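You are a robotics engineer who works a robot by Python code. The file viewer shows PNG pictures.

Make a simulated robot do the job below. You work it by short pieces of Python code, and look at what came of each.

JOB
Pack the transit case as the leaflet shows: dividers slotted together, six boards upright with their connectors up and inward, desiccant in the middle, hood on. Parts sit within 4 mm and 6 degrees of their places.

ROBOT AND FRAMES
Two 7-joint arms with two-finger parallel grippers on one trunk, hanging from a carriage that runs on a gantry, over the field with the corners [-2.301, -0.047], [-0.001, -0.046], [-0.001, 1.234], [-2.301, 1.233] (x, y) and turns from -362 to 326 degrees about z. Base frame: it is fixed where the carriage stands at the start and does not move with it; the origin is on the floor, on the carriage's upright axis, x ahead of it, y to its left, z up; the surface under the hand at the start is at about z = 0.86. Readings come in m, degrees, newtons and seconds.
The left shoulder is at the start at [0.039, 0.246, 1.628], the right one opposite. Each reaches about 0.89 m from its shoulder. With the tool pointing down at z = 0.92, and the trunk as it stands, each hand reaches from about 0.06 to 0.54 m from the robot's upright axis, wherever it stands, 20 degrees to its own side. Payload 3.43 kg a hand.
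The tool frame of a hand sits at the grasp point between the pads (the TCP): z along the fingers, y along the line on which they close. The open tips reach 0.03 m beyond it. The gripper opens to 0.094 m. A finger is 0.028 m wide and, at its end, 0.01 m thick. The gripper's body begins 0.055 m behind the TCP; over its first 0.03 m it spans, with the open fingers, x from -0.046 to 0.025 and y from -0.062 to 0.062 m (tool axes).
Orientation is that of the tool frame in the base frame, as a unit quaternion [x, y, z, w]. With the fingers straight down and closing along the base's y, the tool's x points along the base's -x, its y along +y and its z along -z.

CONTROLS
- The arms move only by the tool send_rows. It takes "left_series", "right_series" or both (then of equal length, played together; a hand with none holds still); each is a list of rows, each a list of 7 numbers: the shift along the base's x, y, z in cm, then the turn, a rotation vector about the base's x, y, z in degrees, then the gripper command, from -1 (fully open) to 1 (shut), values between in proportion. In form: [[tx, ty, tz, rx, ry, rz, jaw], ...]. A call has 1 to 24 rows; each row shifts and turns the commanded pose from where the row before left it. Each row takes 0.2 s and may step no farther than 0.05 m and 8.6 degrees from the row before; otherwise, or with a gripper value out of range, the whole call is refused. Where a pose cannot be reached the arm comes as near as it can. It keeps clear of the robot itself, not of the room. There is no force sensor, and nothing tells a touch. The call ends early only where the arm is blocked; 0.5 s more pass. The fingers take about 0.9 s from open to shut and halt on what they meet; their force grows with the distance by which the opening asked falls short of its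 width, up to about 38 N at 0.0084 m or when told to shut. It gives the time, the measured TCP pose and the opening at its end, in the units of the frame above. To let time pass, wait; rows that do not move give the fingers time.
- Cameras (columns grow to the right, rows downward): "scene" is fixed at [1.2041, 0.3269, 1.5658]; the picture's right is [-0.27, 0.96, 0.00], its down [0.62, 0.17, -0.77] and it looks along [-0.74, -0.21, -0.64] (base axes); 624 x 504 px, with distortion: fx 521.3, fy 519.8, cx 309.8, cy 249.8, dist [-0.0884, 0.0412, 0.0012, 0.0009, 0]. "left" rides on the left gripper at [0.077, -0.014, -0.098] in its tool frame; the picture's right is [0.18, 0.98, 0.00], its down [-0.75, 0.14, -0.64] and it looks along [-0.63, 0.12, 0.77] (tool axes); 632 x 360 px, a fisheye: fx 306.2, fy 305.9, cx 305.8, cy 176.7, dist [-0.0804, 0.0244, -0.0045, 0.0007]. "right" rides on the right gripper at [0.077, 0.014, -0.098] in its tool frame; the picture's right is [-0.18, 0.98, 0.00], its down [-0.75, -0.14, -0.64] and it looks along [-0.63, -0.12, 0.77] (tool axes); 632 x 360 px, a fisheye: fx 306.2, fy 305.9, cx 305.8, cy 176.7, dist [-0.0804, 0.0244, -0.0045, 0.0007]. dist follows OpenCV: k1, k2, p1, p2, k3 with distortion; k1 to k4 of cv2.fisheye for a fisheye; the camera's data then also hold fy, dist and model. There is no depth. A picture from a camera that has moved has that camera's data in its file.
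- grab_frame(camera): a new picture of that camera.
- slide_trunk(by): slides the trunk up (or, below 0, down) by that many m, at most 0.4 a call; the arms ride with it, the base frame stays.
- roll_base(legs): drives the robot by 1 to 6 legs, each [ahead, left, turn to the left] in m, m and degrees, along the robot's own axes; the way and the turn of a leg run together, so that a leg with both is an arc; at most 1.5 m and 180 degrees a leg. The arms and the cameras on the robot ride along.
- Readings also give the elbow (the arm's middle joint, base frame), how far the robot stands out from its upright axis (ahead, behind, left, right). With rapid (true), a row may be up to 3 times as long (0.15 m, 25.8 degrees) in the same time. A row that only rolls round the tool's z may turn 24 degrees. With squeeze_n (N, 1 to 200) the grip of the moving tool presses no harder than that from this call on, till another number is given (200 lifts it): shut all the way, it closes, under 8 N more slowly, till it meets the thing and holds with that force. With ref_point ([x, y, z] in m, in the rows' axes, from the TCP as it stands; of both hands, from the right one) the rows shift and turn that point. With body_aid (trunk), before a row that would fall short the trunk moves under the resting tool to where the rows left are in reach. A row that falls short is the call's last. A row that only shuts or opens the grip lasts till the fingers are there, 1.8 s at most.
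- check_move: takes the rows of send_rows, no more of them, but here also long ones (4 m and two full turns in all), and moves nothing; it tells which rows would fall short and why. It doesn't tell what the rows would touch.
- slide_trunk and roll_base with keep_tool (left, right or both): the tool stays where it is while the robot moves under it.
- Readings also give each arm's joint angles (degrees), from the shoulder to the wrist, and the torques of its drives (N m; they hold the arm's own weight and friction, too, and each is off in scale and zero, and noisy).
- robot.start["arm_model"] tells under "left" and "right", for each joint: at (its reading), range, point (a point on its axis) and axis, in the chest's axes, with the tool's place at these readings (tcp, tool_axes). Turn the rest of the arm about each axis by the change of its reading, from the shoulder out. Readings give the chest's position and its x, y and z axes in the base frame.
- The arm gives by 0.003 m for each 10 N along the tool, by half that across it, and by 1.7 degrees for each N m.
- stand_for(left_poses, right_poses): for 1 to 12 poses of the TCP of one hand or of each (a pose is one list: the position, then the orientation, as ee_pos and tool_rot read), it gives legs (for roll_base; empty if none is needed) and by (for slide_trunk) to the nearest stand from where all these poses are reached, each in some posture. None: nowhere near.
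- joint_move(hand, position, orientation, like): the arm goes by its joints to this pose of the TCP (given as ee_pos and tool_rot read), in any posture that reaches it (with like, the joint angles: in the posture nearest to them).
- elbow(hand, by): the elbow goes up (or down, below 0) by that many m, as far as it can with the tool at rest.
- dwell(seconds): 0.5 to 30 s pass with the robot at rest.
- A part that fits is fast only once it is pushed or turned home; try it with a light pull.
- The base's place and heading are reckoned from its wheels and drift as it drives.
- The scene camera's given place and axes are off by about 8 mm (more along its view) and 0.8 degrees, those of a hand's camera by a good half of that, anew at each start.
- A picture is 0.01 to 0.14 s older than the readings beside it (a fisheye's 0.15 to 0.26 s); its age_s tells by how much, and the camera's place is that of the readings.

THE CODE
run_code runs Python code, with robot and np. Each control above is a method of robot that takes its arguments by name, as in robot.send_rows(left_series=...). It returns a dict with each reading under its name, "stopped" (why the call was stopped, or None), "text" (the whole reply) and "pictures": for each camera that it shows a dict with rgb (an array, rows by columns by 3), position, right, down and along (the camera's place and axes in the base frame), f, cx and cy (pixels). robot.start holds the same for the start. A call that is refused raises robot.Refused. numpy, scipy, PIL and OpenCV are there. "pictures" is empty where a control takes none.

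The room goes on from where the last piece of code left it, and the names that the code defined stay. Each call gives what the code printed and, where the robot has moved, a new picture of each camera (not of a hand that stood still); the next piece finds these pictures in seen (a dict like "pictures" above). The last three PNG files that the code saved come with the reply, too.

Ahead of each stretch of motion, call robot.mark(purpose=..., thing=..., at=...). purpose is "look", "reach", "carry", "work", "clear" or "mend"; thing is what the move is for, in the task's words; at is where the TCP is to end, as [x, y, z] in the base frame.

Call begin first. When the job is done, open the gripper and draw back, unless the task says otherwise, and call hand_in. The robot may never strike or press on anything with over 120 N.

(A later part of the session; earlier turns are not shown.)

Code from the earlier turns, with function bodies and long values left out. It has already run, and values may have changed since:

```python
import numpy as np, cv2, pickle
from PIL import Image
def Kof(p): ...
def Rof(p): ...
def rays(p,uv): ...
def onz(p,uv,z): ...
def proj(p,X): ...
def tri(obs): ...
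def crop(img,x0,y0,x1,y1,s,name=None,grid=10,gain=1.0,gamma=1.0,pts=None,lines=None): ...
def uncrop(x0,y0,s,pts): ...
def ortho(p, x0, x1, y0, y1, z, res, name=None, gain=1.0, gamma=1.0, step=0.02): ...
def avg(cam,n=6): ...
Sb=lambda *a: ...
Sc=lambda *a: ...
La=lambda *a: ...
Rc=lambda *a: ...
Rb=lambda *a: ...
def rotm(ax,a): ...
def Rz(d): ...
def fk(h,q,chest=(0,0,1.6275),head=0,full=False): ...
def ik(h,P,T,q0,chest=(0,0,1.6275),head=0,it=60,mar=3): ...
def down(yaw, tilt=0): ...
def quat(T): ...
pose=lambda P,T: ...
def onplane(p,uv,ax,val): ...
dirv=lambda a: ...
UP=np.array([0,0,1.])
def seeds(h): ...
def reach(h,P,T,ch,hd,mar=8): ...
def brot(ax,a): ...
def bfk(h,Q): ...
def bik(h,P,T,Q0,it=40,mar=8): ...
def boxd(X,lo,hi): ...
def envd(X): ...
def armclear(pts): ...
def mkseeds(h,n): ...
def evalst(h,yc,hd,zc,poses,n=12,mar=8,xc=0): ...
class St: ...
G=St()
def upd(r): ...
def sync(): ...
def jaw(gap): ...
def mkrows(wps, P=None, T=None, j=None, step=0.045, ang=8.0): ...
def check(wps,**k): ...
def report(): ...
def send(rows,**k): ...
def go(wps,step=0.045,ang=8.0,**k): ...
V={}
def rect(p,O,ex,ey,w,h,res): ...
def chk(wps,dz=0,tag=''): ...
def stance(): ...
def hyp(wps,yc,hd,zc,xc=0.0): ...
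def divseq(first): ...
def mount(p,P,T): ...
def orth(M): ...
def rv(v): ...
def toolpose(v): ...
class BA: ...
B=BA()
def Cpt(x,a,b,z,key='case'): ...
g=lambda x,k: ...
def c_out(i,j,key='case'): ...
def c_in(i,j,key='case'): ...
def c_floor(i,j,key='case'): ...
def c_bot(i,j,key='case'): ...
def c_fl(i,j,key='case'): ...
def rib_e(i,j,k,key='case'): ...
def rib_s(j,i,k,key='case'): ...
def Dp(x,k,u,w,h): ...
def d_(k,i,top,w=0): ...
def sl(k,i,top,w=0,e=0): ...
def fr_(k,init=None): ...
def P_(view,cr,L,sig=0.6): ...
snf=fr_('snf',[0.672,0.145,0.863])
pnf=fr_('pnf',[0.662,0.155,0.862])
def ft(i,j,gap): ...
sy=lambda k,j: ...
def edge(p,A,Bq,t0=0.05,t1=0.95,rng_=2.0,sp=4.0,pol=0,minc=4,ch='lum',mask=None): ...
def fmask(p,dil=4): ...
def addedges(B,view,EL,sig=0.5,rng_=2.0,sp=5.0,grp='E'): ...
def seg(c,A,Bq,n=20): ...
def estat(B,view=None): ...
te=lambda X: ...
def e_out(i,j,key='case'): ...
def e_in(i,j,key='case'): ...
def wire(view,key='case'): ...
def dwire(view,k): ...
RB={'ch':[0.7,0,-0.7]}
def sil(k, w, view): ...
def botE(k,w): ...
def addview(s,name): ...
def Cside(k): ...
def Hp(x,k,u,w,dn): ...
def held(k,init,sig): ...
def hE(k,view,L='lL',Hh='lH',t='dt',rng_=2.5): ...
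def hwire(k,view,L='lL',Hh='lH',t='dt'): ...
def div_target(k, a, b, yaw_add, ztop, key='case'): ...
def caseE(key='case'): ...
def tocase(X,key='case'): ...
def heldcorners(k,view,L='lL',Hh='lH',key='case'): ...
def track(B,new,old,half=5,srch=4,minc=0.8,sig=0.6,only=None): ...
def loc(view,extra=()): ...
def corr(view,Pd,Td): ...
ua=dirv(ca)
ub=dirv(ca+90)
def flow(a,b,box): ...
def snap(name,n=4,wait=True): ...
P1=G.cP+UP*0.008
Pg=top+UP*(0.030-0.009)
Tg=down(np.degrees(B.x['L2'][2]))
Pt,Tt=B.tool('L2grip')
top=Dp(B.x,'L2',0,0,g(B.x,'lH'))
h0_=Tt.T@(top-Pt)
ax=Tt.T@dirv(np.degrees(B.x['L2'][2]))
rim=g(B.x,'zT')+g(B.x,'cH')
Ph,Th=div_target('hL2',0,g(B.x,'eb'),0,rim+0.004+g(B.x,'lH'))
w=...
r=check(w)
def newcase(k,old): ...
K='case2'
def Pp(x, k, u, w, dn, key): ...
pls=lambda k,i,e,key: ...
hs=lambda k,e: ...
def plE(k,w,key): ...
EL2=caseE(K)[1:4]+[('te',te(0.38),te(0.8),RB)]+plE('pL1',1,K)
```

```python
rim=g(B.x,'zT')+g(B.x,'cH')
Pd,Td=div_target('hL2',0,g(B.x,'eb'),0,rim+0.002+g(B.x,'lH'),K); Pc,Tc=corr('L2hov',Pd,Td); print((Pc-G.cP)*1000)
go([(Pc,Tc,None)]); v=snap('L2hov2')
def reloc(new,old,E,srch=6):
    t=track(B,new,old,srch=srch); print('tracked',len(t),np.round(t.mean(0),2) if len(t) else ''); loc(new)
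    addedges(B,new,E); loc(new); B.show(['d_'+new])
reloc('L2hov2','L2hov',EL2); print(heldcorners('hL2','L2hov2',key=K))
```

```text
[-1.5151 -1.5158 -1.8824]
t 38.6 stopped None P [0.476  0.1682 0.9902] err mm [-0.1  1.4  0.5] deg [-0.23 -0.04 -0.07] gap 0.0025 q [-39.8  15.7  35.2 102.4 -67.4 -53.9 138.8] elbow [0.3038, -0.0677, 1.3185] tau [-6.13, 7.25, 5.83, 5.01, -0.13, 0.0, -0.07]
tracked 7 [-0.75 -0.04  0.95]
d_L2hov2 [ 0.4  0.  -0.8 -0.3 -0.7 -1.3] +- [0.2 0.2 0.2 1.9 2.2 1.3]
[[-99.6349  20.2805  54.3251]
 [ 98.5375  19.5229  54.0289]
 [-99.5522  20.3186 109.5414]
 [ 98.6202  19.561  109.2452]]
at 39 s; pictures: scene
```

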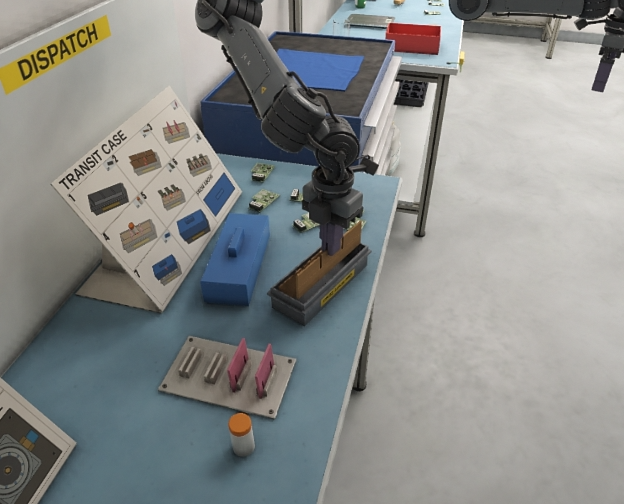

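```python
P1=G.cP+ua*0.0006+ub*0.0001
go([(P1-UP*0.012,None,None,0.004)])
if G.P[2]-G.cP[2]<0.003:
    go([(P1-UP*0.042,None,None,0.01),(P1-UP*0.0505,None,None,0.0043)]); v=snap('L2home')
    reloc('L2home','L2hov',EL2); print(heldcorners('hL2','L2home',key=K))
    crop(v['hand']['rgb'],160,0,420,270,4,'a.png',grid=20,gamma=0.7,lines=wire('L2home',K)+hwire('hL2','L2home'))
```

```text
t 40.2 stopped None P [0.4775 0.1679 0.9782] err mm [0.8 1.2 0.5] deg [-0.02 -0.2  -0.07] gap 0.0025 q [-39.6  15.8  34.  100.2 -63.6 -53.3 135.5] elbow [0.3, -0.0621, 1.3177] tau [-6.43, 7.16, 5.65, 5.41, -0.19, -0.01, -0.03]
t 41.5 stopped None P [0.4769 0.1679 0.9417] err mm [0.2 1.2 2.5] deg [-0.25 -0.15  0.05] gap 0.0025 q [-38.3  16.1  29.7  93.9 -53.3 -51.5 127.4] elbow [0.3044, -0.0582, 1.313] tau [-6.39, 6.99, 5.33, 4.68, 0.08, 0.02, -0.02]
tracked 7 [-1.64  1.14  0.91]
d_L2home [ 0.5  0.1 -1.9  1.   0.4  1. ] +- [0.1 0.1 0.1 1.7 2.  1.2]
[[-98.4088  20.4592   5.0433]
 [ 99.7646  20.1946   4.5671]
 [-98.2762  20.411   60.2594]
 [ 99.8972  20.1463  59.7833]]
at 42 s; pictures: scene, right, a.png
```

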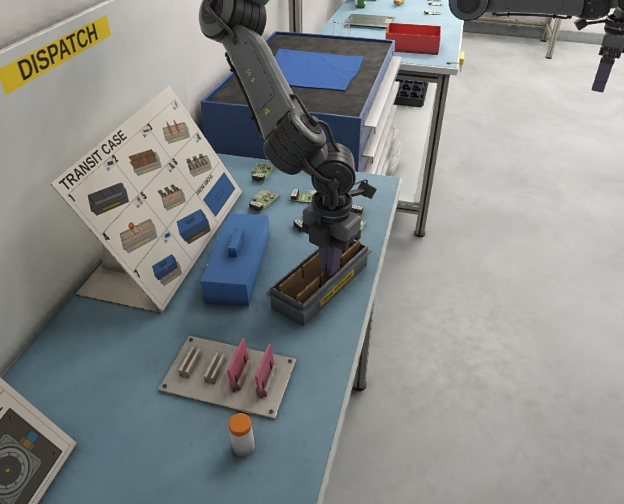

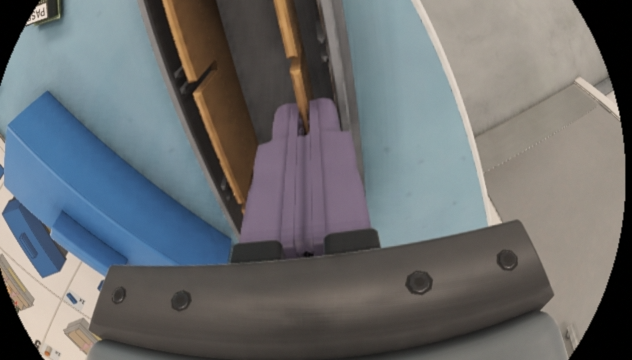

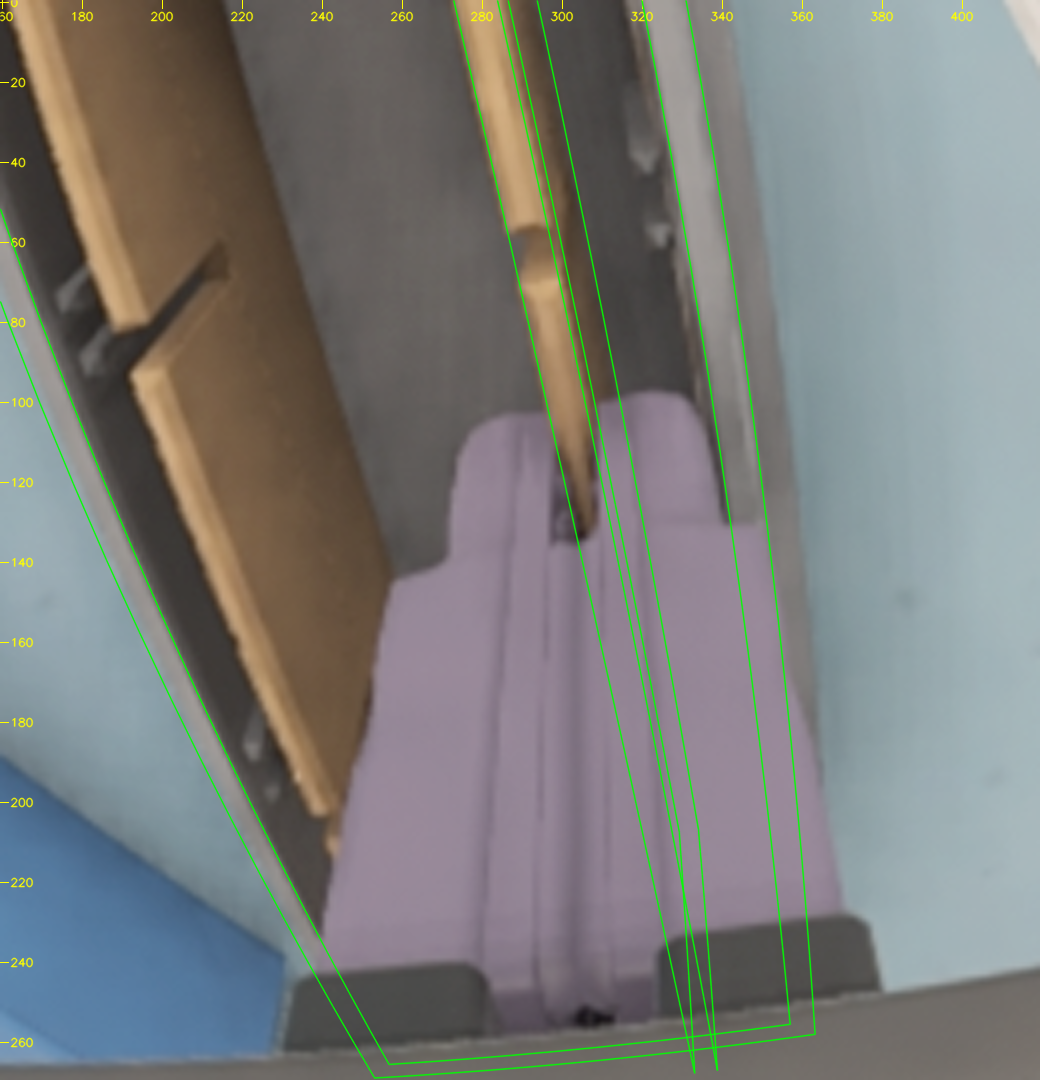

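```python
B.obs=[o for o in B.obs if not(o[0]=='L2home' and o[5].startswith('T')) and o[0]!='L2hov2']
P_('L2home',(160,0,4),[(rib_s(1,-1,-1,K),(644,157)),(rib_s(1,-1,1,K),(658,236)),(rib_s(-1,-1,-1,K),(69,295)),(rib_s(-1,-1,1,K),(93,363)),(rib_s(-1,1,-1,K),(254,745)),(rib_s(-1,1,1,K),(272,792)),
  (pls('pL1',-1,-1,K),(127,328)),(pls('pL1',-1,1,K),(148,369)),(pls('pL1',1,-1,K),(322,812))])
B.solve(it=3); B.show(['mount','zT','case2','cH','cL','cW','ct','lL','xL','sw','hL2','pL1','d_L2home'])
print(heldcorners('hL2','L2home',key=K))
```

```text
rms 0.4460665639862699 n 2775
  out L1pre (433, 234) [287.9  58.1] [2.2 0.5]
  out L2home (254, 745) [223.1 185.9] [-0.4  2. ]
mount [-7.7 -3.4 10.8 -2.5 -2.2 -2.6] +- [0.3 0.2 0.9 1.1 1.3 1.6]
zT [858.9] +- [1.1]
case2 [ 468.9  149.3 -391.6] +- [0.5 0.4 2.6]
cH [51.8] +- [0.5]
cL [104.7] +- [0.3]
cW [38.7] +- [0.1]
ct [4.] +- [0.1]
lL [99.] +- [0.3]
xL [33.2] +- [0.1]
sw [2.7] +- [0.1]
hL2 [ 0.2 -0.1 21.3 -7.1 -4.7 -1.5] +- [0.3 0.2 0.4 3.  3.  2.8]
pL1 [  1.  -20.8  59.4  -1.2   0.4] +- [0.3 0.3 0.8 2.3 3.7]
d_L2home [ 0.3  0.1 -1.5 -0.3 -0.1  0.6] +- [0.5 0.4 0.4 2.1 2.2 2.2]
[[-98.451   20.5347   5.0805]
 [ 99.6365  20.4066   4.8012]
 [-98.3732  20.5065  60.2751]
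 [ 99.7143  20.3784  59.9958]]
at 42 s; pictures: none, as the robot has not moved
```

```python
robot.mark(purpose='clear',thing='second long divider',at=list(map(float,G.P+UP*0.035)))
P1=G.cP+UP*0.002-ub*0.0006
go([(P1,None,None),(None,None,jaw(0.010))])
def crossgrip(k,depth=0.013):
    d=B.x[k]; return np.array([d[0],d[1]-0.0003,g(B.x,'zT')+g(B.x,'pz')+g(B.x,'xH')+0.030-depth]),down(np.degrees(d[2]))
Pg,Tg=crossgrip('C1'); Pg=Pg+[0,-0.001,-0.001]; print(Pg)
robot.mark(purpose='reach',thing='cross divider',at=list(map(float,Pg)))
w=[(P1+UP*0.012,None,jaw(0.010)),(P1+UP*0.035+[0.01,0,0],None,jaw(0.024)),(Pg+UP*0.04+[-0.02,0.005,0],Tg,None),(Pg+UP*0.024,Tg,None),(Pg+UP*0.003,None,None,0.011),(Pg,None,None)]
r=check(w)
if 'every row' in r['text']:
    go(w); v=snap('C1pre',wait=False)
    crop(v['hand']['rgb'],180,0,520,250,4,'a.png',grid=20,gamma=0.8,lines=sum([dwire('C1pre',k) for k in ('C1','C2')],[]))
    crop(v['scene']['rgb'],260,220,378,332,8,'b.png',gamma=0.7)
```

```text
t 42.9 stopped None P [0.4768 0.1675 0.9423] err mm [0.3 1.4 1.1] deg [-0.25 -0.15  0.05] gap 0.0094 q [-38.9  16.8  29.3  94.4 -53.7 -51.1 128.7] elbow [0.3086, -0.0585, 1.3156] tau [-4.97, 7.94, 5.8, 4.72, -0.24, 0.04, 0.07]
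[0.7189 0.0748 0.9384]
12 rows: every row is in reach
t 45.8 stopped None P [0.7188 0.0753 0.9386] err mm [-0.1  0.5  0.2] deg [-0.34 -0.   -0.32] gap 0.0234 q [-19.2  46.3  27.8  35.8 -56.  -24.1  84.9] elbow [0.4793, 0.0288, 1.3572] tau [-2.55, 17.74, 5.57, 2.35, -0.05, -0.05, 0.07]
at 46 s; pictures: scene, right, a.png, b.png
```

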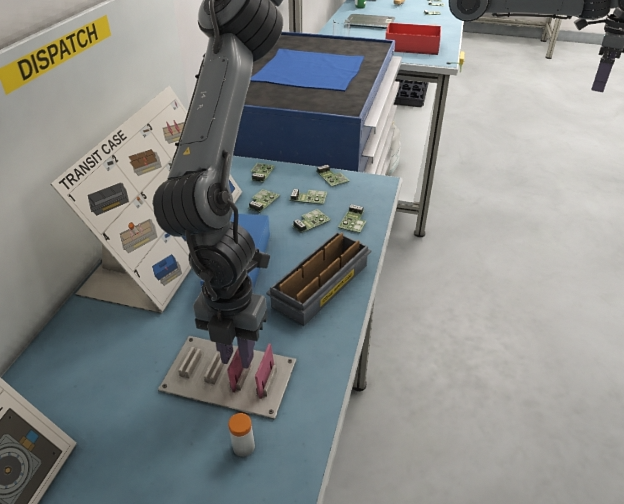

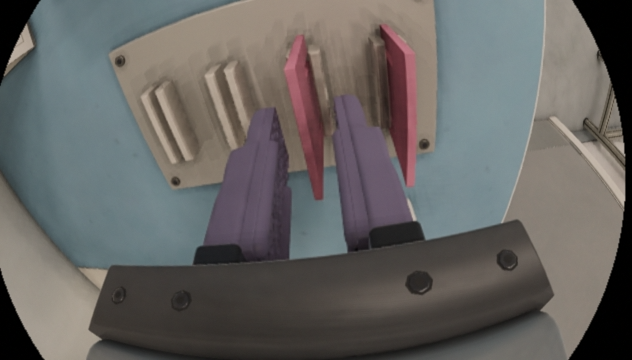

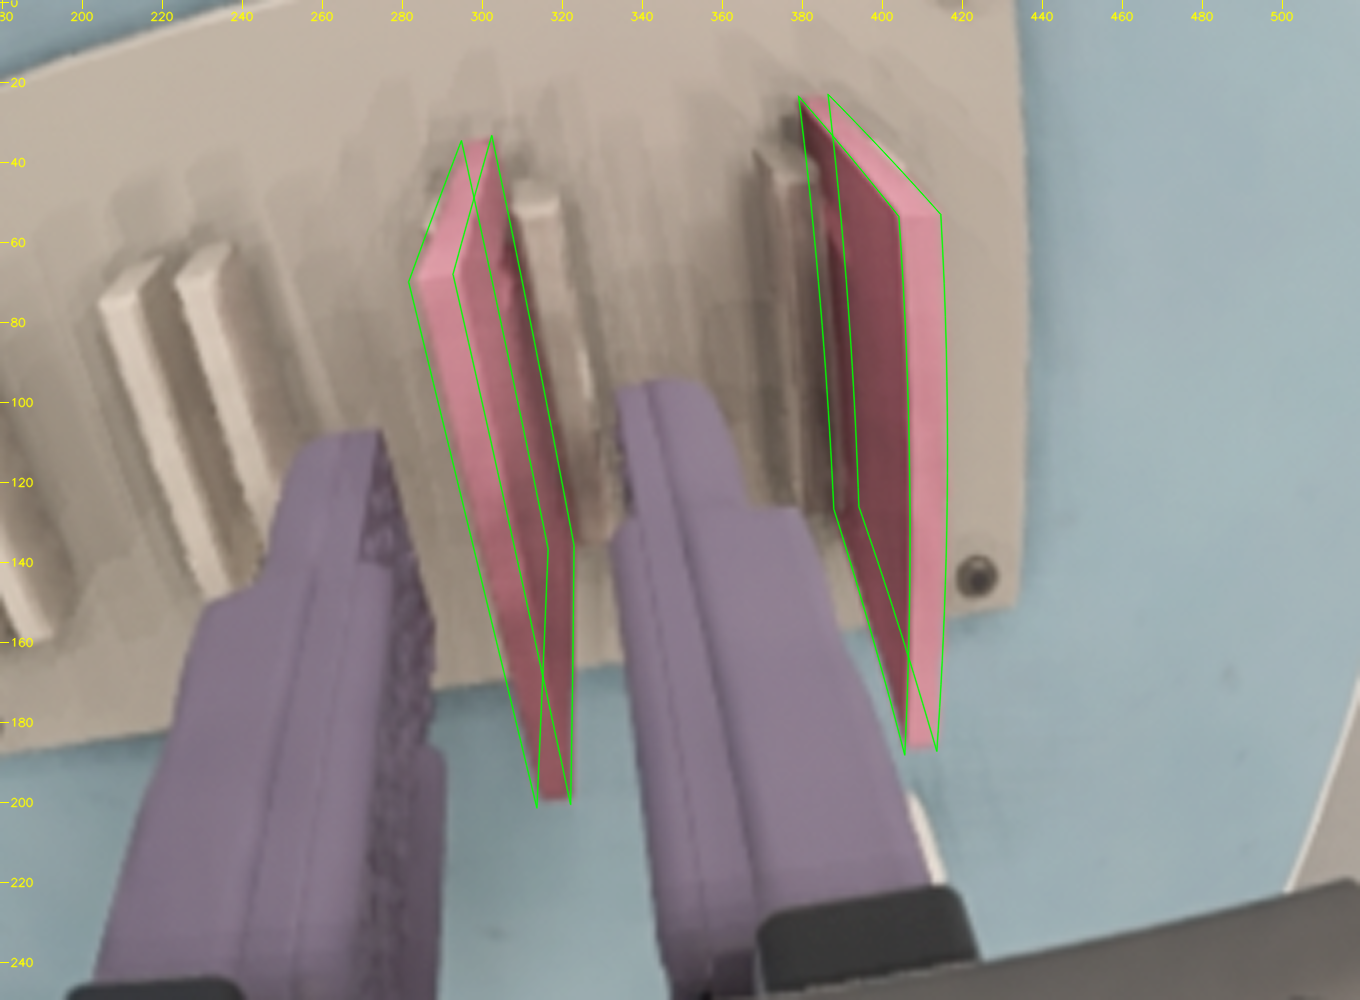

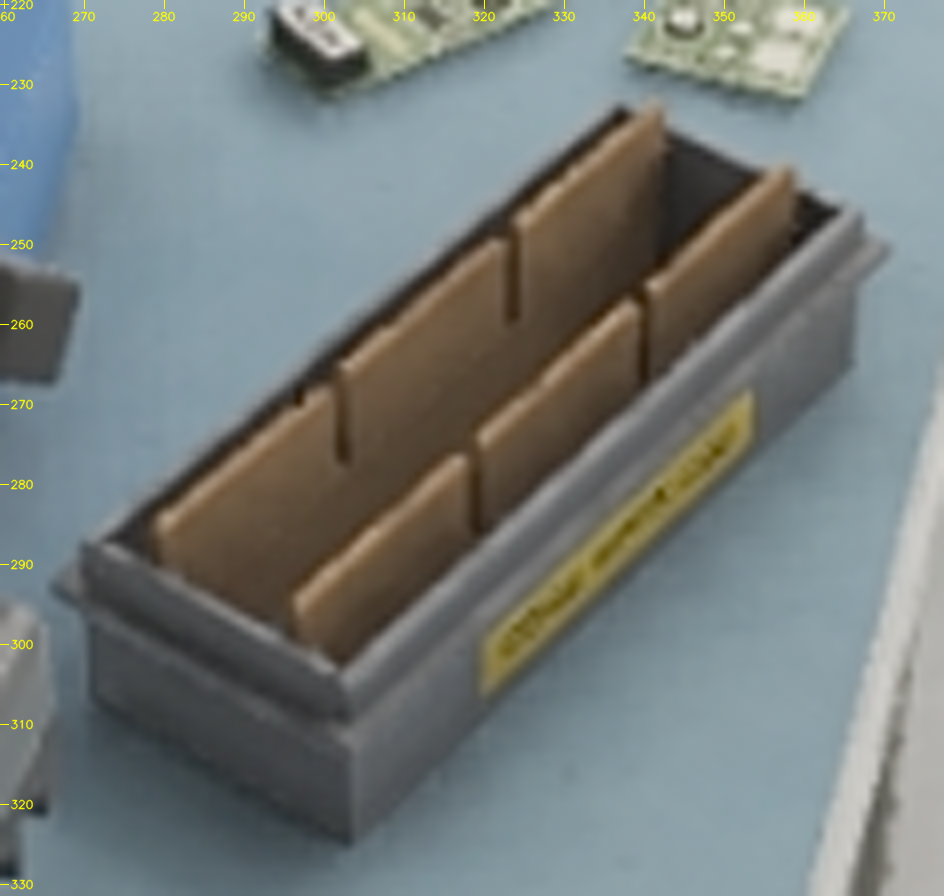

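```python
go([(None,None,1.0)])
v=snap('C1grip',wait=False)
sfb=fr_('sfb',[0.769,-0.0375,0.865])
def blob(p,u,r=5):
    I=p['rgb'].astype(float).mean(2); u0=np.round(u).astype(int)
    for _ in range(3):
        a=I[max(u0[1]-r,0):u0[1]+r+1,u0[0]-r:u0[0]+r+1]; w=np.clip(np.percentile(a,35)-a,0,None); Y,X=np.mgrid[max(u0[1]-r,0):u0[1]+r+1,u0[0]-r:u0[0]+r+1]
        c=np.array([(w*X).sum(),(w*Y).sum()])/w.sum(); u0=np.round(c).astype(int)
    return c
def screws(view,names):
    c=B.cam(view)
    for k in names:
        u=proj(c,B.x[k])[0]; b=blob(c,u); B.pt(view,fr_(k),b,0.5,'screw '+k); print(k,np.round(u,1),np.round(b-u,1))
screws('C1grip',['snb','sff','sfb'])
addedges(B,'C1grip',[('te',te(0.66),te(0.9),RB)]+Cside('C2'),rng_=3); loc('C1grip',['sfb']); addedges(B,'C1grip',[('te',te(0.66),te(0.9),RB)]+Cside('C2')); loc('C1grip',['sfb']); B.show(['d_C1grip'])
def inhand(hk,view,k):
    Pt,Tt=B.tool(view); d=B.x[k]; top=np.array([d[0],d[1],g(B.x,'zT')+g(B.x,'pz')+g(B.x,'xH')]); h0_=Tt.T@(top-Pt); ax=Tt.T@dirv(np.degrees(d[2])); print('top in tool',h0_,ax)
    held(hk,[h0_[0],0,h0_[2],0,np.arcsin(ax[2]),0],[0.0005,0.0004,0.0004,0.02,0.004,0.005])
inhand('hC1','C1grip','C1')
def cross_target(k,a,b,zbot,key):
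    d=B.x[k]; Td=down(np.degrees(B.x[key][2])+90); T=Td@rv(d[3:]).T
    return Cpt(B.x,a,b,zbot+g(B.x,'xH'),key)-T@d[:3],T
Ph,Th=cross_target('hC1',-g(B.x,'sa')+0.001,-0.0015,0.0645,K); print(Ph)
robot.mark(purpose='carry',thing='cross divider',at=list(map(float,Ph-UP*0.059)))
w=[(G.cP+UP*0.006,None,None),(G.cP+UP*0.025,None,None,0.02),(np.r_[G.cP[:2],1.008],None,None,0.045),(Ph+UP*0.012+[0.012,-0.004,0],Th,None,0.04),(Ph+UP*0.005,Th,None,0.02),(Ph,Th,None,0.006)]
r=check(w)
if 'every row' in r['text']:
    go(w); v=snap('C1hov')
    crop(v['hand']['rgb'],100,0,460,200,4,'a.png',grid=20,gamma=0.7,lines=wire('C1hov',K)+hwire('hC1','C1hov','xL','xH','xt'))
    crop(v['hand']['rgb'],200,0,400,170,7,'b.png',grid=20,gamma=0.7)
```

```text
t 46.5 stopped None P [0.7189 0.0755 0.9387] err mm [-0.   0.7  0.3] deg [-0.34  0.11  0.25] gap 0.0028 q [-19.2  46.4  27.7  35.8 -56.  -24.   84.5] elbow [0.4821, 0.0329, 1.3584] tau [-2.36, 18.84, 5.19, 1.79, -0.17, -0.01, -0.08]
snb [117.8  60.7] [ 0.8 -0. ]
sff [422.5 146.4] [0.7 0.5]
sfb [172.1 180.8] [1.7 0.9]
d_C1grip [-0.1 -0.3  0.6  1.6  2.1 -0.3] +- [0.2 0.1 0.3 1.1 2.1 1.5]
top in tool [-0.0003  0.0008  0.0171] [-1.     -0.0037 -0.0045]
[0.4377 0.1603 0.9969]
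14 rows: every row is in reach
t 49.8 stopped None P [0.4366 0.1624 0.9975] err mm [-1.1  2.1  0.6] deg [0.11 0.09 0.1 ] gap 0.0028 q [-52.8  34.3  17.2 110.5 -52.2 -44.3  66.5] elbow [0.3834, -0.101, 1.3916] tau [-6.79, 6.78, 5.89, 3.87, -0.07, 0.13, -0.03]
at 50 s; pictures: scene, right, a.png, b.png
```

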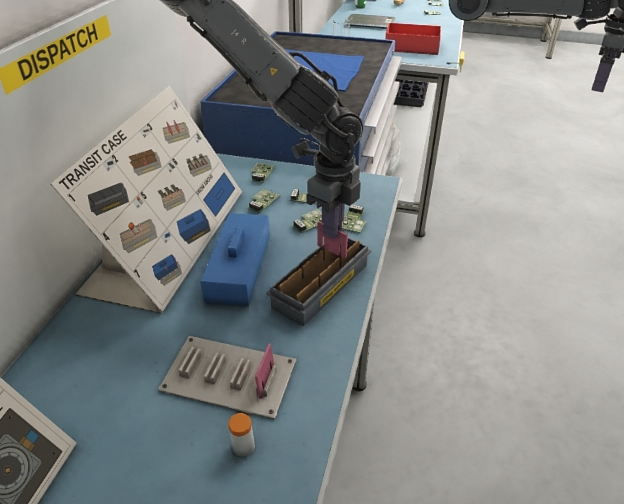

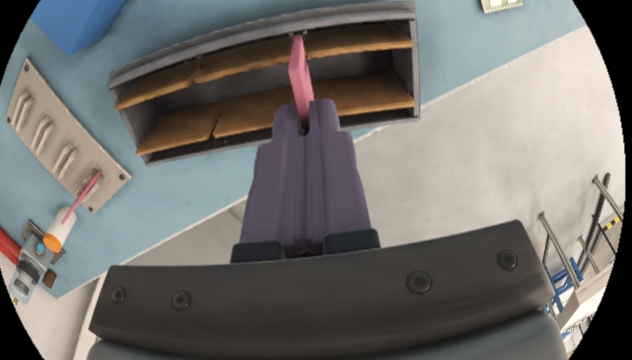

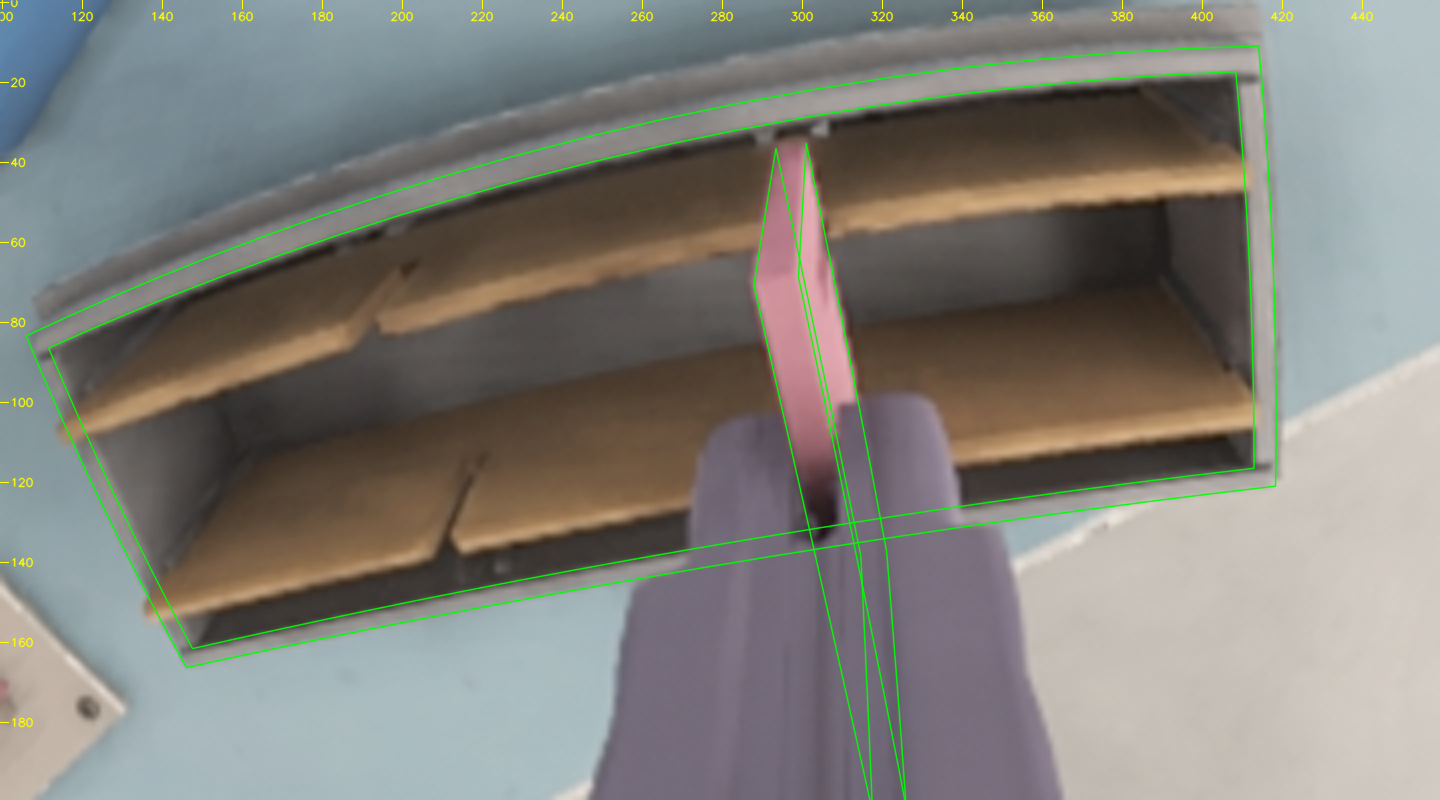

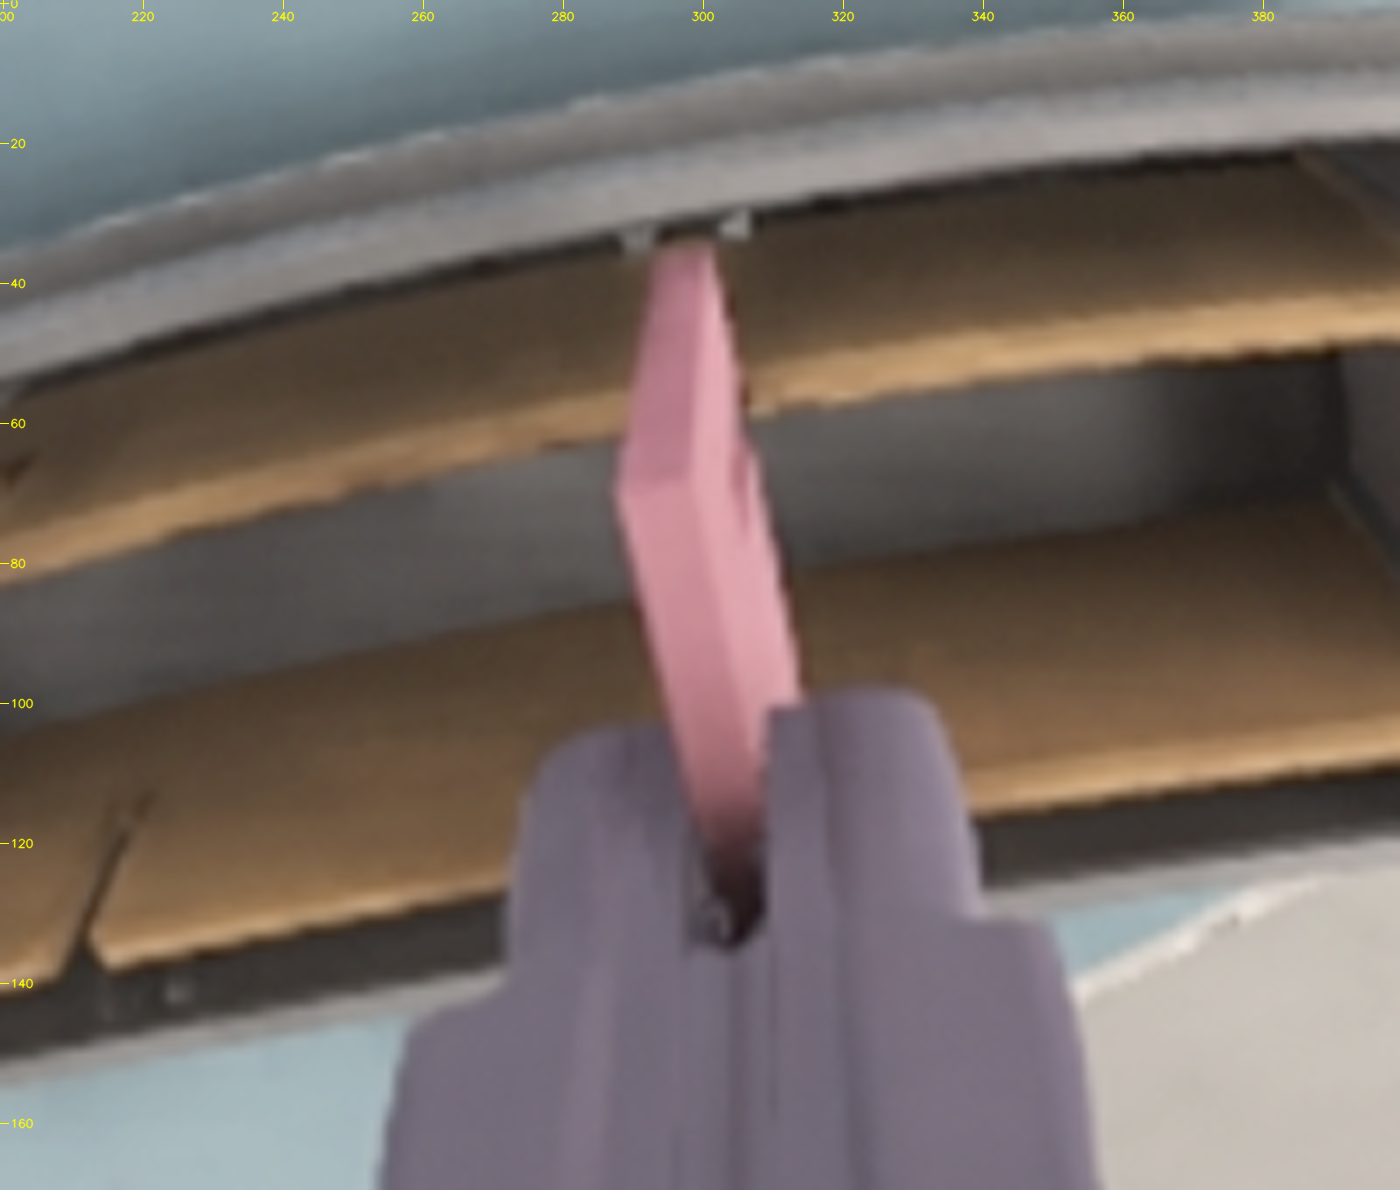

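```python
newcase('case3','case2'); K='case3'
B.add('qL1',[0.0008,-0.0203,0.060,0,0],[0.001,0.001,0.002,0.005,0.02]); B.add('qL2',[0.0006,0.0203,0.060,0,0],[0.001,0.001,0.002,0.005,0.02])
ple=lambda k,i,key:(lambda x:Pp(x,k,i*g(x,'lL'),0,0,key))
P_('C1hov',(100,0,4),[(c_out(-1,-1,K),(1263,46)),(c_out(-1,1,K),(1276,484)),(c_out(1,1,K),(187,665)),(c_out(1,-1,K),(25,336)),(c_fl(1,-1,K),(34,300)),(ple('qL1',1,K),(60,433)),(ple('qL1',-1,K),(1251,177)),(ple('qL2',1,K),(146,610)),(ple('qL2',-1,K),(1255,414)),
  (pls('qL1',1,1,K),(349,341)),(pls('qL1',1,-1,K),(381,326)),(pls('qL2',1,1,K),(428,554)),(pls('qL2',1,-1,K),(460,544))],0.7)
P_('C1hov',(200,0,7),[(rib_s(-1,-1,1,K),(637,239)),(rib_s(-1,-1,-1,K),(736,226)),(rib_s(1,1,-1,K),(178,992))],0.5)
hc=lambda k,w,dn:(lambda x:Hp(x,k,-g(x,'xL'),w*g(x,'xt')/2,dn*g(x,'xH')))
P_('tool',(200,0,7),[(hc('hC1',-1,0),(614,490)),(hc('hC1',1,0),(694,479)),(hc('hC1',-1,1),(654,246)),(hc('hC1',1,1),(711,239))],0.6)
screws('C1hov',['snf','sff'])
def plT(k,key): return (k+'top',lambda x:Pp(x,k,-g(x,'lL'),g(x,'dt')/2,0,key),lambda x:Pp(x,k,g(x,'lL'),g(x,'dt')/2,0,key),RB)
def EC(K,l1='qL1',l2='qL2'): return [('bi',c_in(1,-1,K),c_in(-1,-1,K)),('bfl',c_fl(1,-1,K),c_fl(-1,-1,K),RB),('fo',c_out(1,1,K),c_out(-1,1,K),{**RB,'t1':.8}),('no',e_out(-1,1,K),e_out(-1,-1,K),{'t0':.2,**RB}),('faro',e_out(1,1,K),e_out(1,-1,K),{'t0':.3,'t1':.6,**RB}),
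     ('te1',te(0.18),te(0.36),RB),('te2',te(0.52),te(0.75),RB),plT(l1,K)]+plE(l2,-1,K)
B.solve(keys=['d_C1hov',K,'qL1','qL2','hC1'],obs=[o for o in B.obs if o[0] in('C1hov','tool')],verbose=False)
for i in range(2):
    addedges(B,'C1hov',EC(K)); hE('hC1','C1hov','xL','xH','xt'); B.solve(it=2,verbose=i==1)
B.show(['mount','zT','case2',K,'cH','cW','ct','xL','xH','sa','hC1','qL1','qL2','d_C1hov']); estat(B,'C1hov')
print(heldcorners('hC1','C1hov','xL','xH',key=K))
```

```text
snf [120.8 175.6] [0.7 1.1]
sff [ 89.7 207.8] [0.5 1.1]
rms 0.4363227412305489 n 3257
  out L1pre (433, 234) [287.9  58.1] [2.2 0.4]
  out L2home (254, 745) [223.1 185.9] [-0.4  2.1]
  out C1hov (178, 992) [225.  141.3] [ 1.4 -0.9]
mount [-7.8 -3.4 10.9 -2.6 -2.4 -2.3] +- [0.3 0.2 0.8 1.  1.2 1.5]
zT [858.7] +- [1.]
case2 [ 468.9  149.4 -391.8] +- [0.5 0.4 2.5]
case3 [ 468.4  148.8 -393.8] +- [0.6 0.4 2.2]
cH [51.9] +- [0.5]
cW [38.6] +- [0.1]
ct [4.] +- [0.1]
xL [33.3] +- [0.1]
xH [56.4] +- [0.3]
sa [34.] +- [0.1]
hC1 [ 0.2 -0.  17.1 -2.7 -0.8 -0.7] +- [0.3 0.2 0.4 2.5 3.2 3.8]
qL1 [  0.6 -19.9  60.2   0.1   0. ] +- [ 0.3  0.3  0.7  2.1 20. ]
qL2 [ 1.1 20.3 60.1  0.4 -1.5] +- [0.3 0.4 0.7 2.1 5.1]
d_C1hov [-0.1 -0.8 -0.3 -0.2 -0.9 -1.4] +- [0.6 0.5 0.4 2.1 1.7 1.8]
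C1hov E:bi 57 mean 0.40 sd 0.21
C1hov E:bfl 40 mean -0.35 sd 0.19
C1hov E:fo 22 mean -0.19 sd 0.11
C1hov E:no 17 mean 0.16 sd 0.09
C1hov E:faro 6 mean 0.14 sd 0.08
C1hov E:te1 27 mean -0.02 sd 0.05
C1hov E:te2 19 mean -0.05 sd 0.08
C1hov E:qL1top 53 mean 0.00 sd 0.29
C1hov E:qL2top 36 mean -0.05 sd 0.10
C1hov E:qL2bot 30 mean 0.01 sd 0.20
[[-34.4919 -34.483   65.1163]
 [-34.575   32.0417  64.8674]
 [-34.2317 -34.2715 121.5535]
 [-34.3148  32.2532 121.3046]]
at 50 s; pictures: none, as the robot has not moved
```

```python
Pd,Td=cross_target('hC1',-g(B.x,'sa')+0.0006,0.0001,0.0625,K); Pc,Tc=corr('C1hov',Pd,Td); print((Pc-G.cP)*1000)
go([(Pc,Tc,None),(Pc-UP*0.008,None,None,0.004)]); v=snap('C1hov2')
reloc('C1hov2','C1hov',EC(K)); print(heldcorners('hC1','C1hov2','xL','xH',key=K))
crop(v['hand']['rgb'],240,0,360,150,7,'b.png',grid=20,gamma=0.7)
```

```text
[ 1.1008  0.6743 -2.4901]
t 51.3 stopped None P [0.4398 0.1646 0.9874] err mm [1.  3.6 1. ] deg [ 0.08 -0.09  0.08] gap 0.0028 q [-51.9  34.   15.8 108.7 -49.5 -44.3  64.1] elbow [0.3855, -0.1002, 1.3886] tau [-7.24, 6.68, 5.5, 4.47, -0.2, 0.02, 0.07]
tracked 17 [-0.18  3.21  0.97]
d_C1hov2 [-1.6 -1.6 -0.5 -0.3 -0.8 -2.3] +- [0.2 0.1 0.2 1.2 1.3 0.8]
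[[-32.5742 -32.364   55.0757]
 [-32.6091  34.1611  55.1591]
 [-32.6933 -32.4348 111.5137]
 [-32.7282  34.0903 111.5971]]
at 52 s; pictures: scene, right, b.png
```

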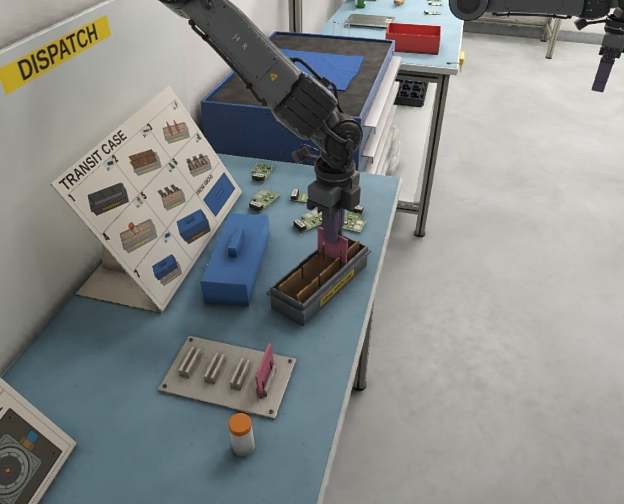

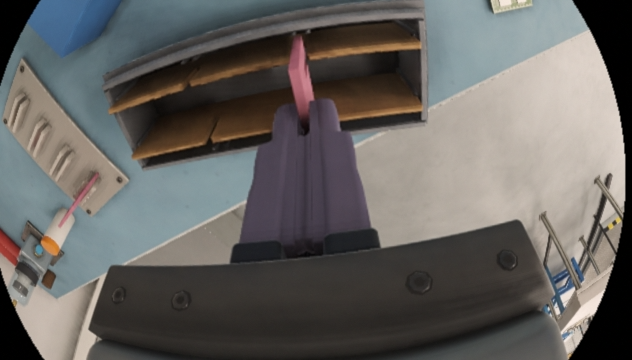

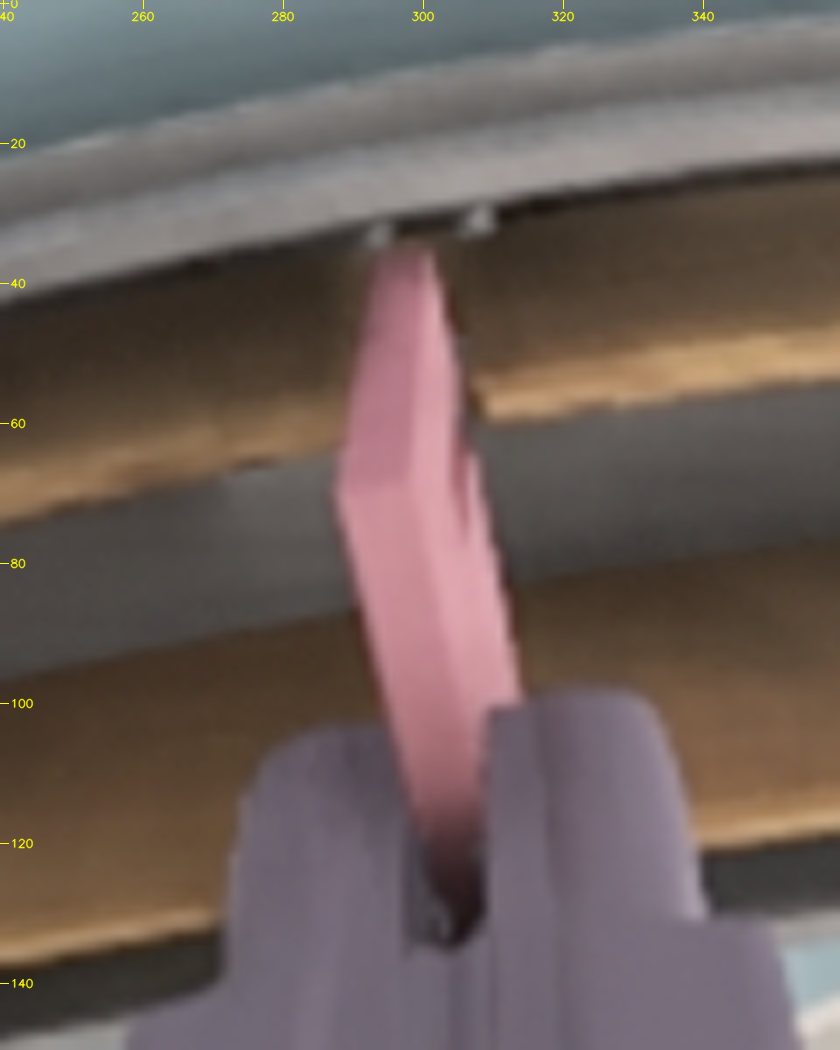

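```python
ca=np.degrees(B.x[K][2]); ua=dirv(ca); ub=dirv(ca+90)
P1=G.cP-ua*0.001-ub*0.0009
go([(P1,None,None),(P1-UP*0.015,None,None,0.004)]); v=snap('C1in')
reloc('C1in','C1hov',EC(K)); print(heldcorners('hC1','C1in','xL','xH',key=K))
crop(v['hand']['rgb'],240,0,360,150,7,'b.png',grid=20,gamma=0.7)
```

```text
t 53.0 stopped None P [0.4386 0.1615 0.9722] err mm [1.  1.  0.8] deg [ 0.08 -0.09  0.08] gap 0.0028 q [-50.5  33.5  13.8 105.8 -46.5 -43.9  61.2] elbow [0.3835, -0.0932, 1.3773] tau [-6.11, 6.74, 5.15, 4.35, -0.11, -0.02, -0.01]
tracked 16 [-0.92  1.16  0.96]
d_C1in [-1.2  0.3 -0.5 -1.4 -1.3 -3.3] +- [0.1 0.1 0.1 1.2 1.3 0.8]
[[-33.3153 -33.3218  39.6832]
 [-33.2605  33.2034  39.7226]
 [-33.4845 -33.3551  96.1211]
 [-33.4297  33.1701  96.1605]]
at 54 s; pictures: scene, right, b.png
```

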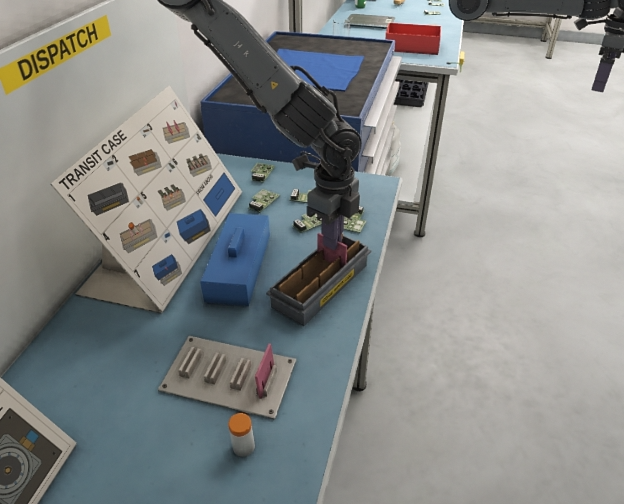

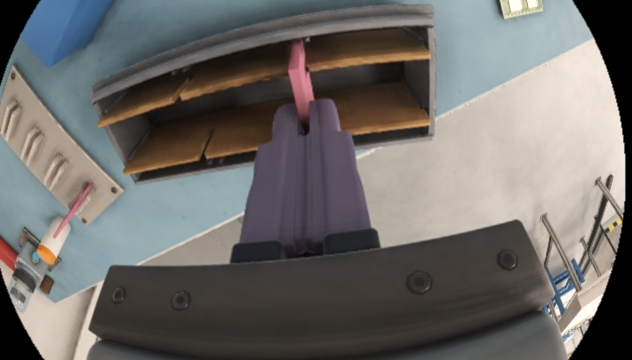

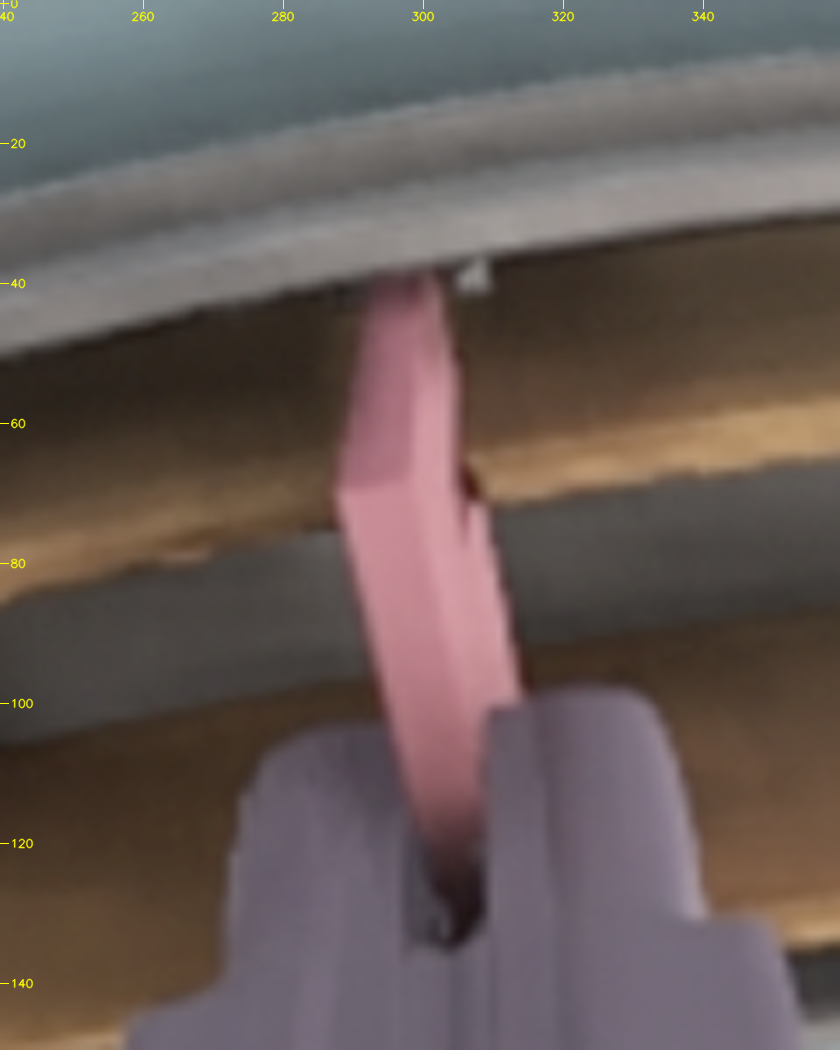

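```python
P1=G.cP.copy()
go([(P1-UP*0.013,None,None,0.0045)])
if G.P[2]-G.cP[2]<0.003:
    go([(P1-UP*0.030,None,None,0.009),(P1-UP*0.0375,None,None,0.004)])
v=snap('C1home')
reloc('C1home','C1hov',EC(K)); print(heldcorners('hC1','C1home','xL','xH',key=K))
crop(v['hand']['rgb'],180,20,420,200,5,'b.png',grid=20,gamma=0.7)
```

```text
t 54.6 stopped None P [0.4381 0.1623 0.9588] err mm [0.5 1.8 0.4] deg [ 0.08 -0.09  0.08] gap 0.0028 q [-49.1  33.2  12.  103.4 -44.2 -43.5  59. ] elbow [0.3813, -0.0902, 1.3753] tau [-5.77, 6.97, 4.99, 4.06, -0.08, 0.06, 0.0]
t 55.5 stopped None P [0.4383 0.1616 0.9393] err mm [0.7 1.1 5.4] deg [-0.01  0.26  0.08] gap 0.0028 q [-46.8  32.6   9.5  99.2 -41.2 -42.4  55.9] elbow [0.3759, -0.0844, 1.3655] tau [-6.14, 6.29, 4.84, 1.27, 0.21, -0.17, -0.1]
tracked 16 [-0.09  0.5   0.93]
d_C1home [-0.7 -0.4  0.5 -1.9  3.4  2.4] +- [0.1 0.1 0.1 1.3 1.2 0.9]
[[-33.8224 -33.9503   7.5888]
 [-34.1473  32.5733   7.2669]
 [-33.5239 -33.6758  64.0256]
 [-33.8488  32.8478  63.7036]]
at 56 s; pictures: scene, right, b.png
```

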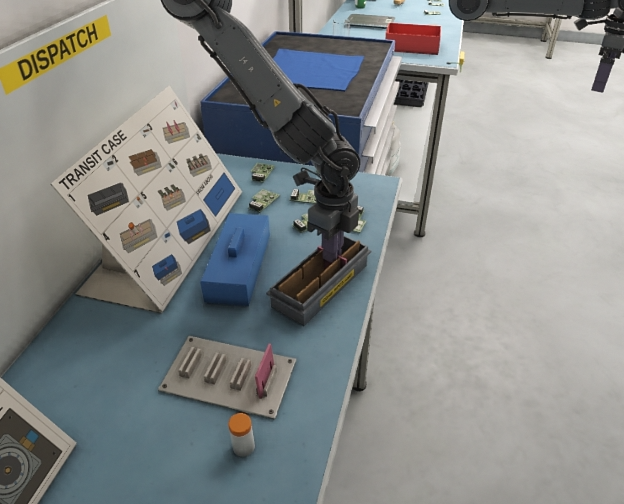

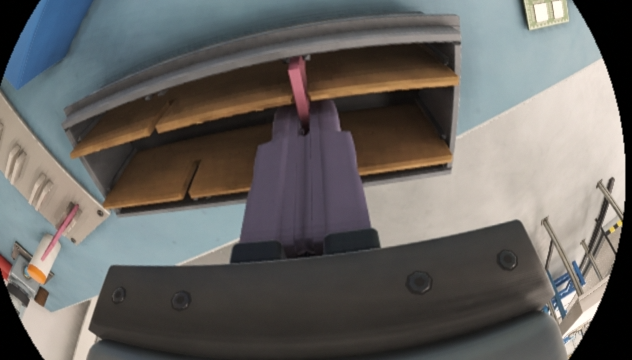

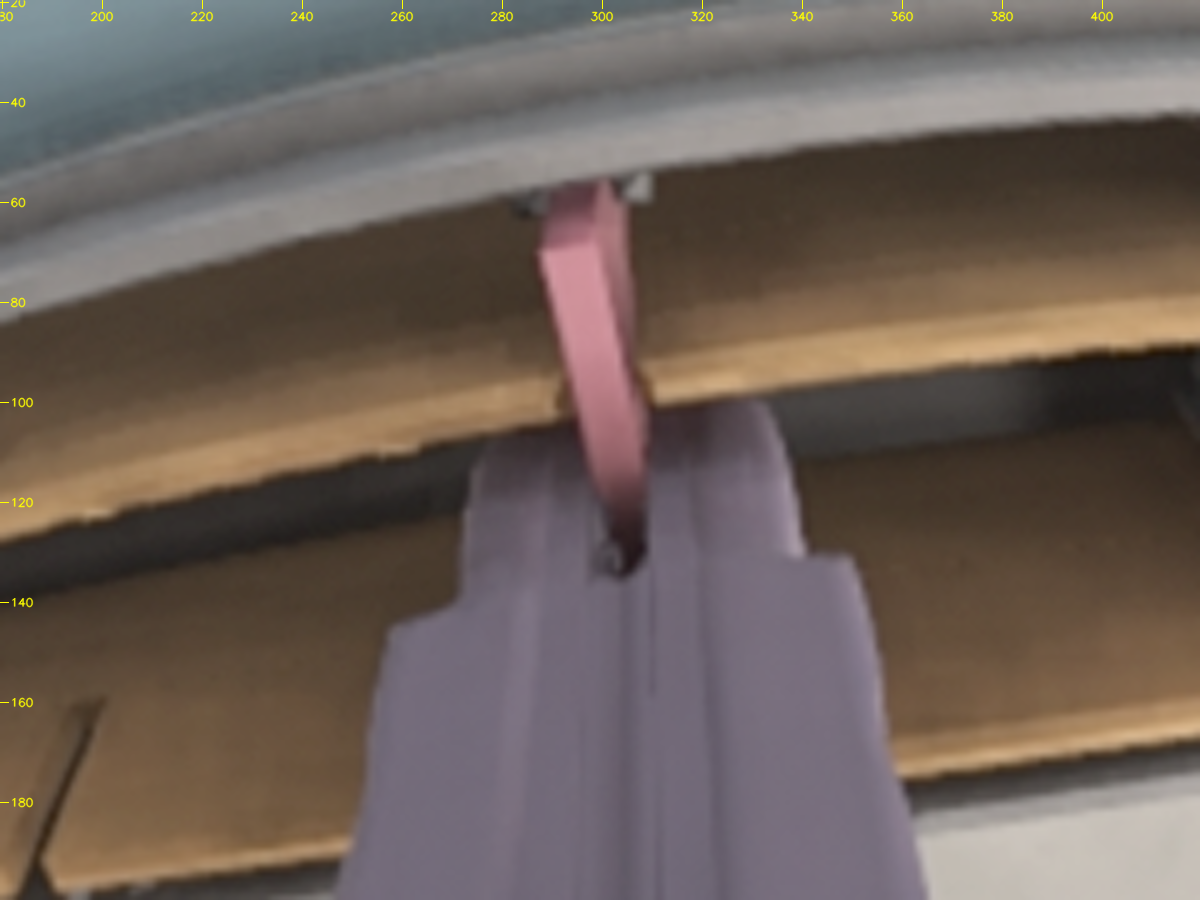

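```python
def platerect(view,k,w,L,Hh,res=0.0002):
    c=B.cam(view); O=Dp(B.x,k,-L,w*0.002,Hh); ex=(Dp(B.x,k,1,0,0)-Dp(B.x,k,0,0,0)); ey=-(Dp(B.x,k,0,0,1)-Dp(B.x,k,0,0,0))
    im=np.ascontiguousarray(rect(c,O,ex,ey,2*L,Hh+0.005,res))
    for h in range(0,int(Hh*1000),5):
        y=int((Hh-h/1000)/res); cv2.line(im,(0,y),(10,y),(255,255,0),1); cv2.putText(im,str(h),(12,y+4),0,0.35,(255,255,0),1)
    return im
ims=[platerect(vw,k,-1,0.04,0.065) for vw,k in (('L1pre','C1'),('L1pre','C2'),('L2pre','C2'),('look3','C2'))]+[platerect('scene',k,1,0.04,0.065) for k in ('C1','C2')]
Image.fromarray(np.vstack([np.hstack(ims[:3]),np.hstack(ims[3:])])).save('a.png')
Image.fromarray(np.vstack([platerect(vw,k,w,0.105,0.065) for vw,k,w in (('look2','L1',1),('L1pre','L2',-1),('scene','L2',1))])).save('b.png')
crop(V['C1home']['scene']['rgb'],290,220,378,300,11,'c.png',gamma=0.7)
```

```text
at 56 s; pictures: a.png, b.png, c.png
```

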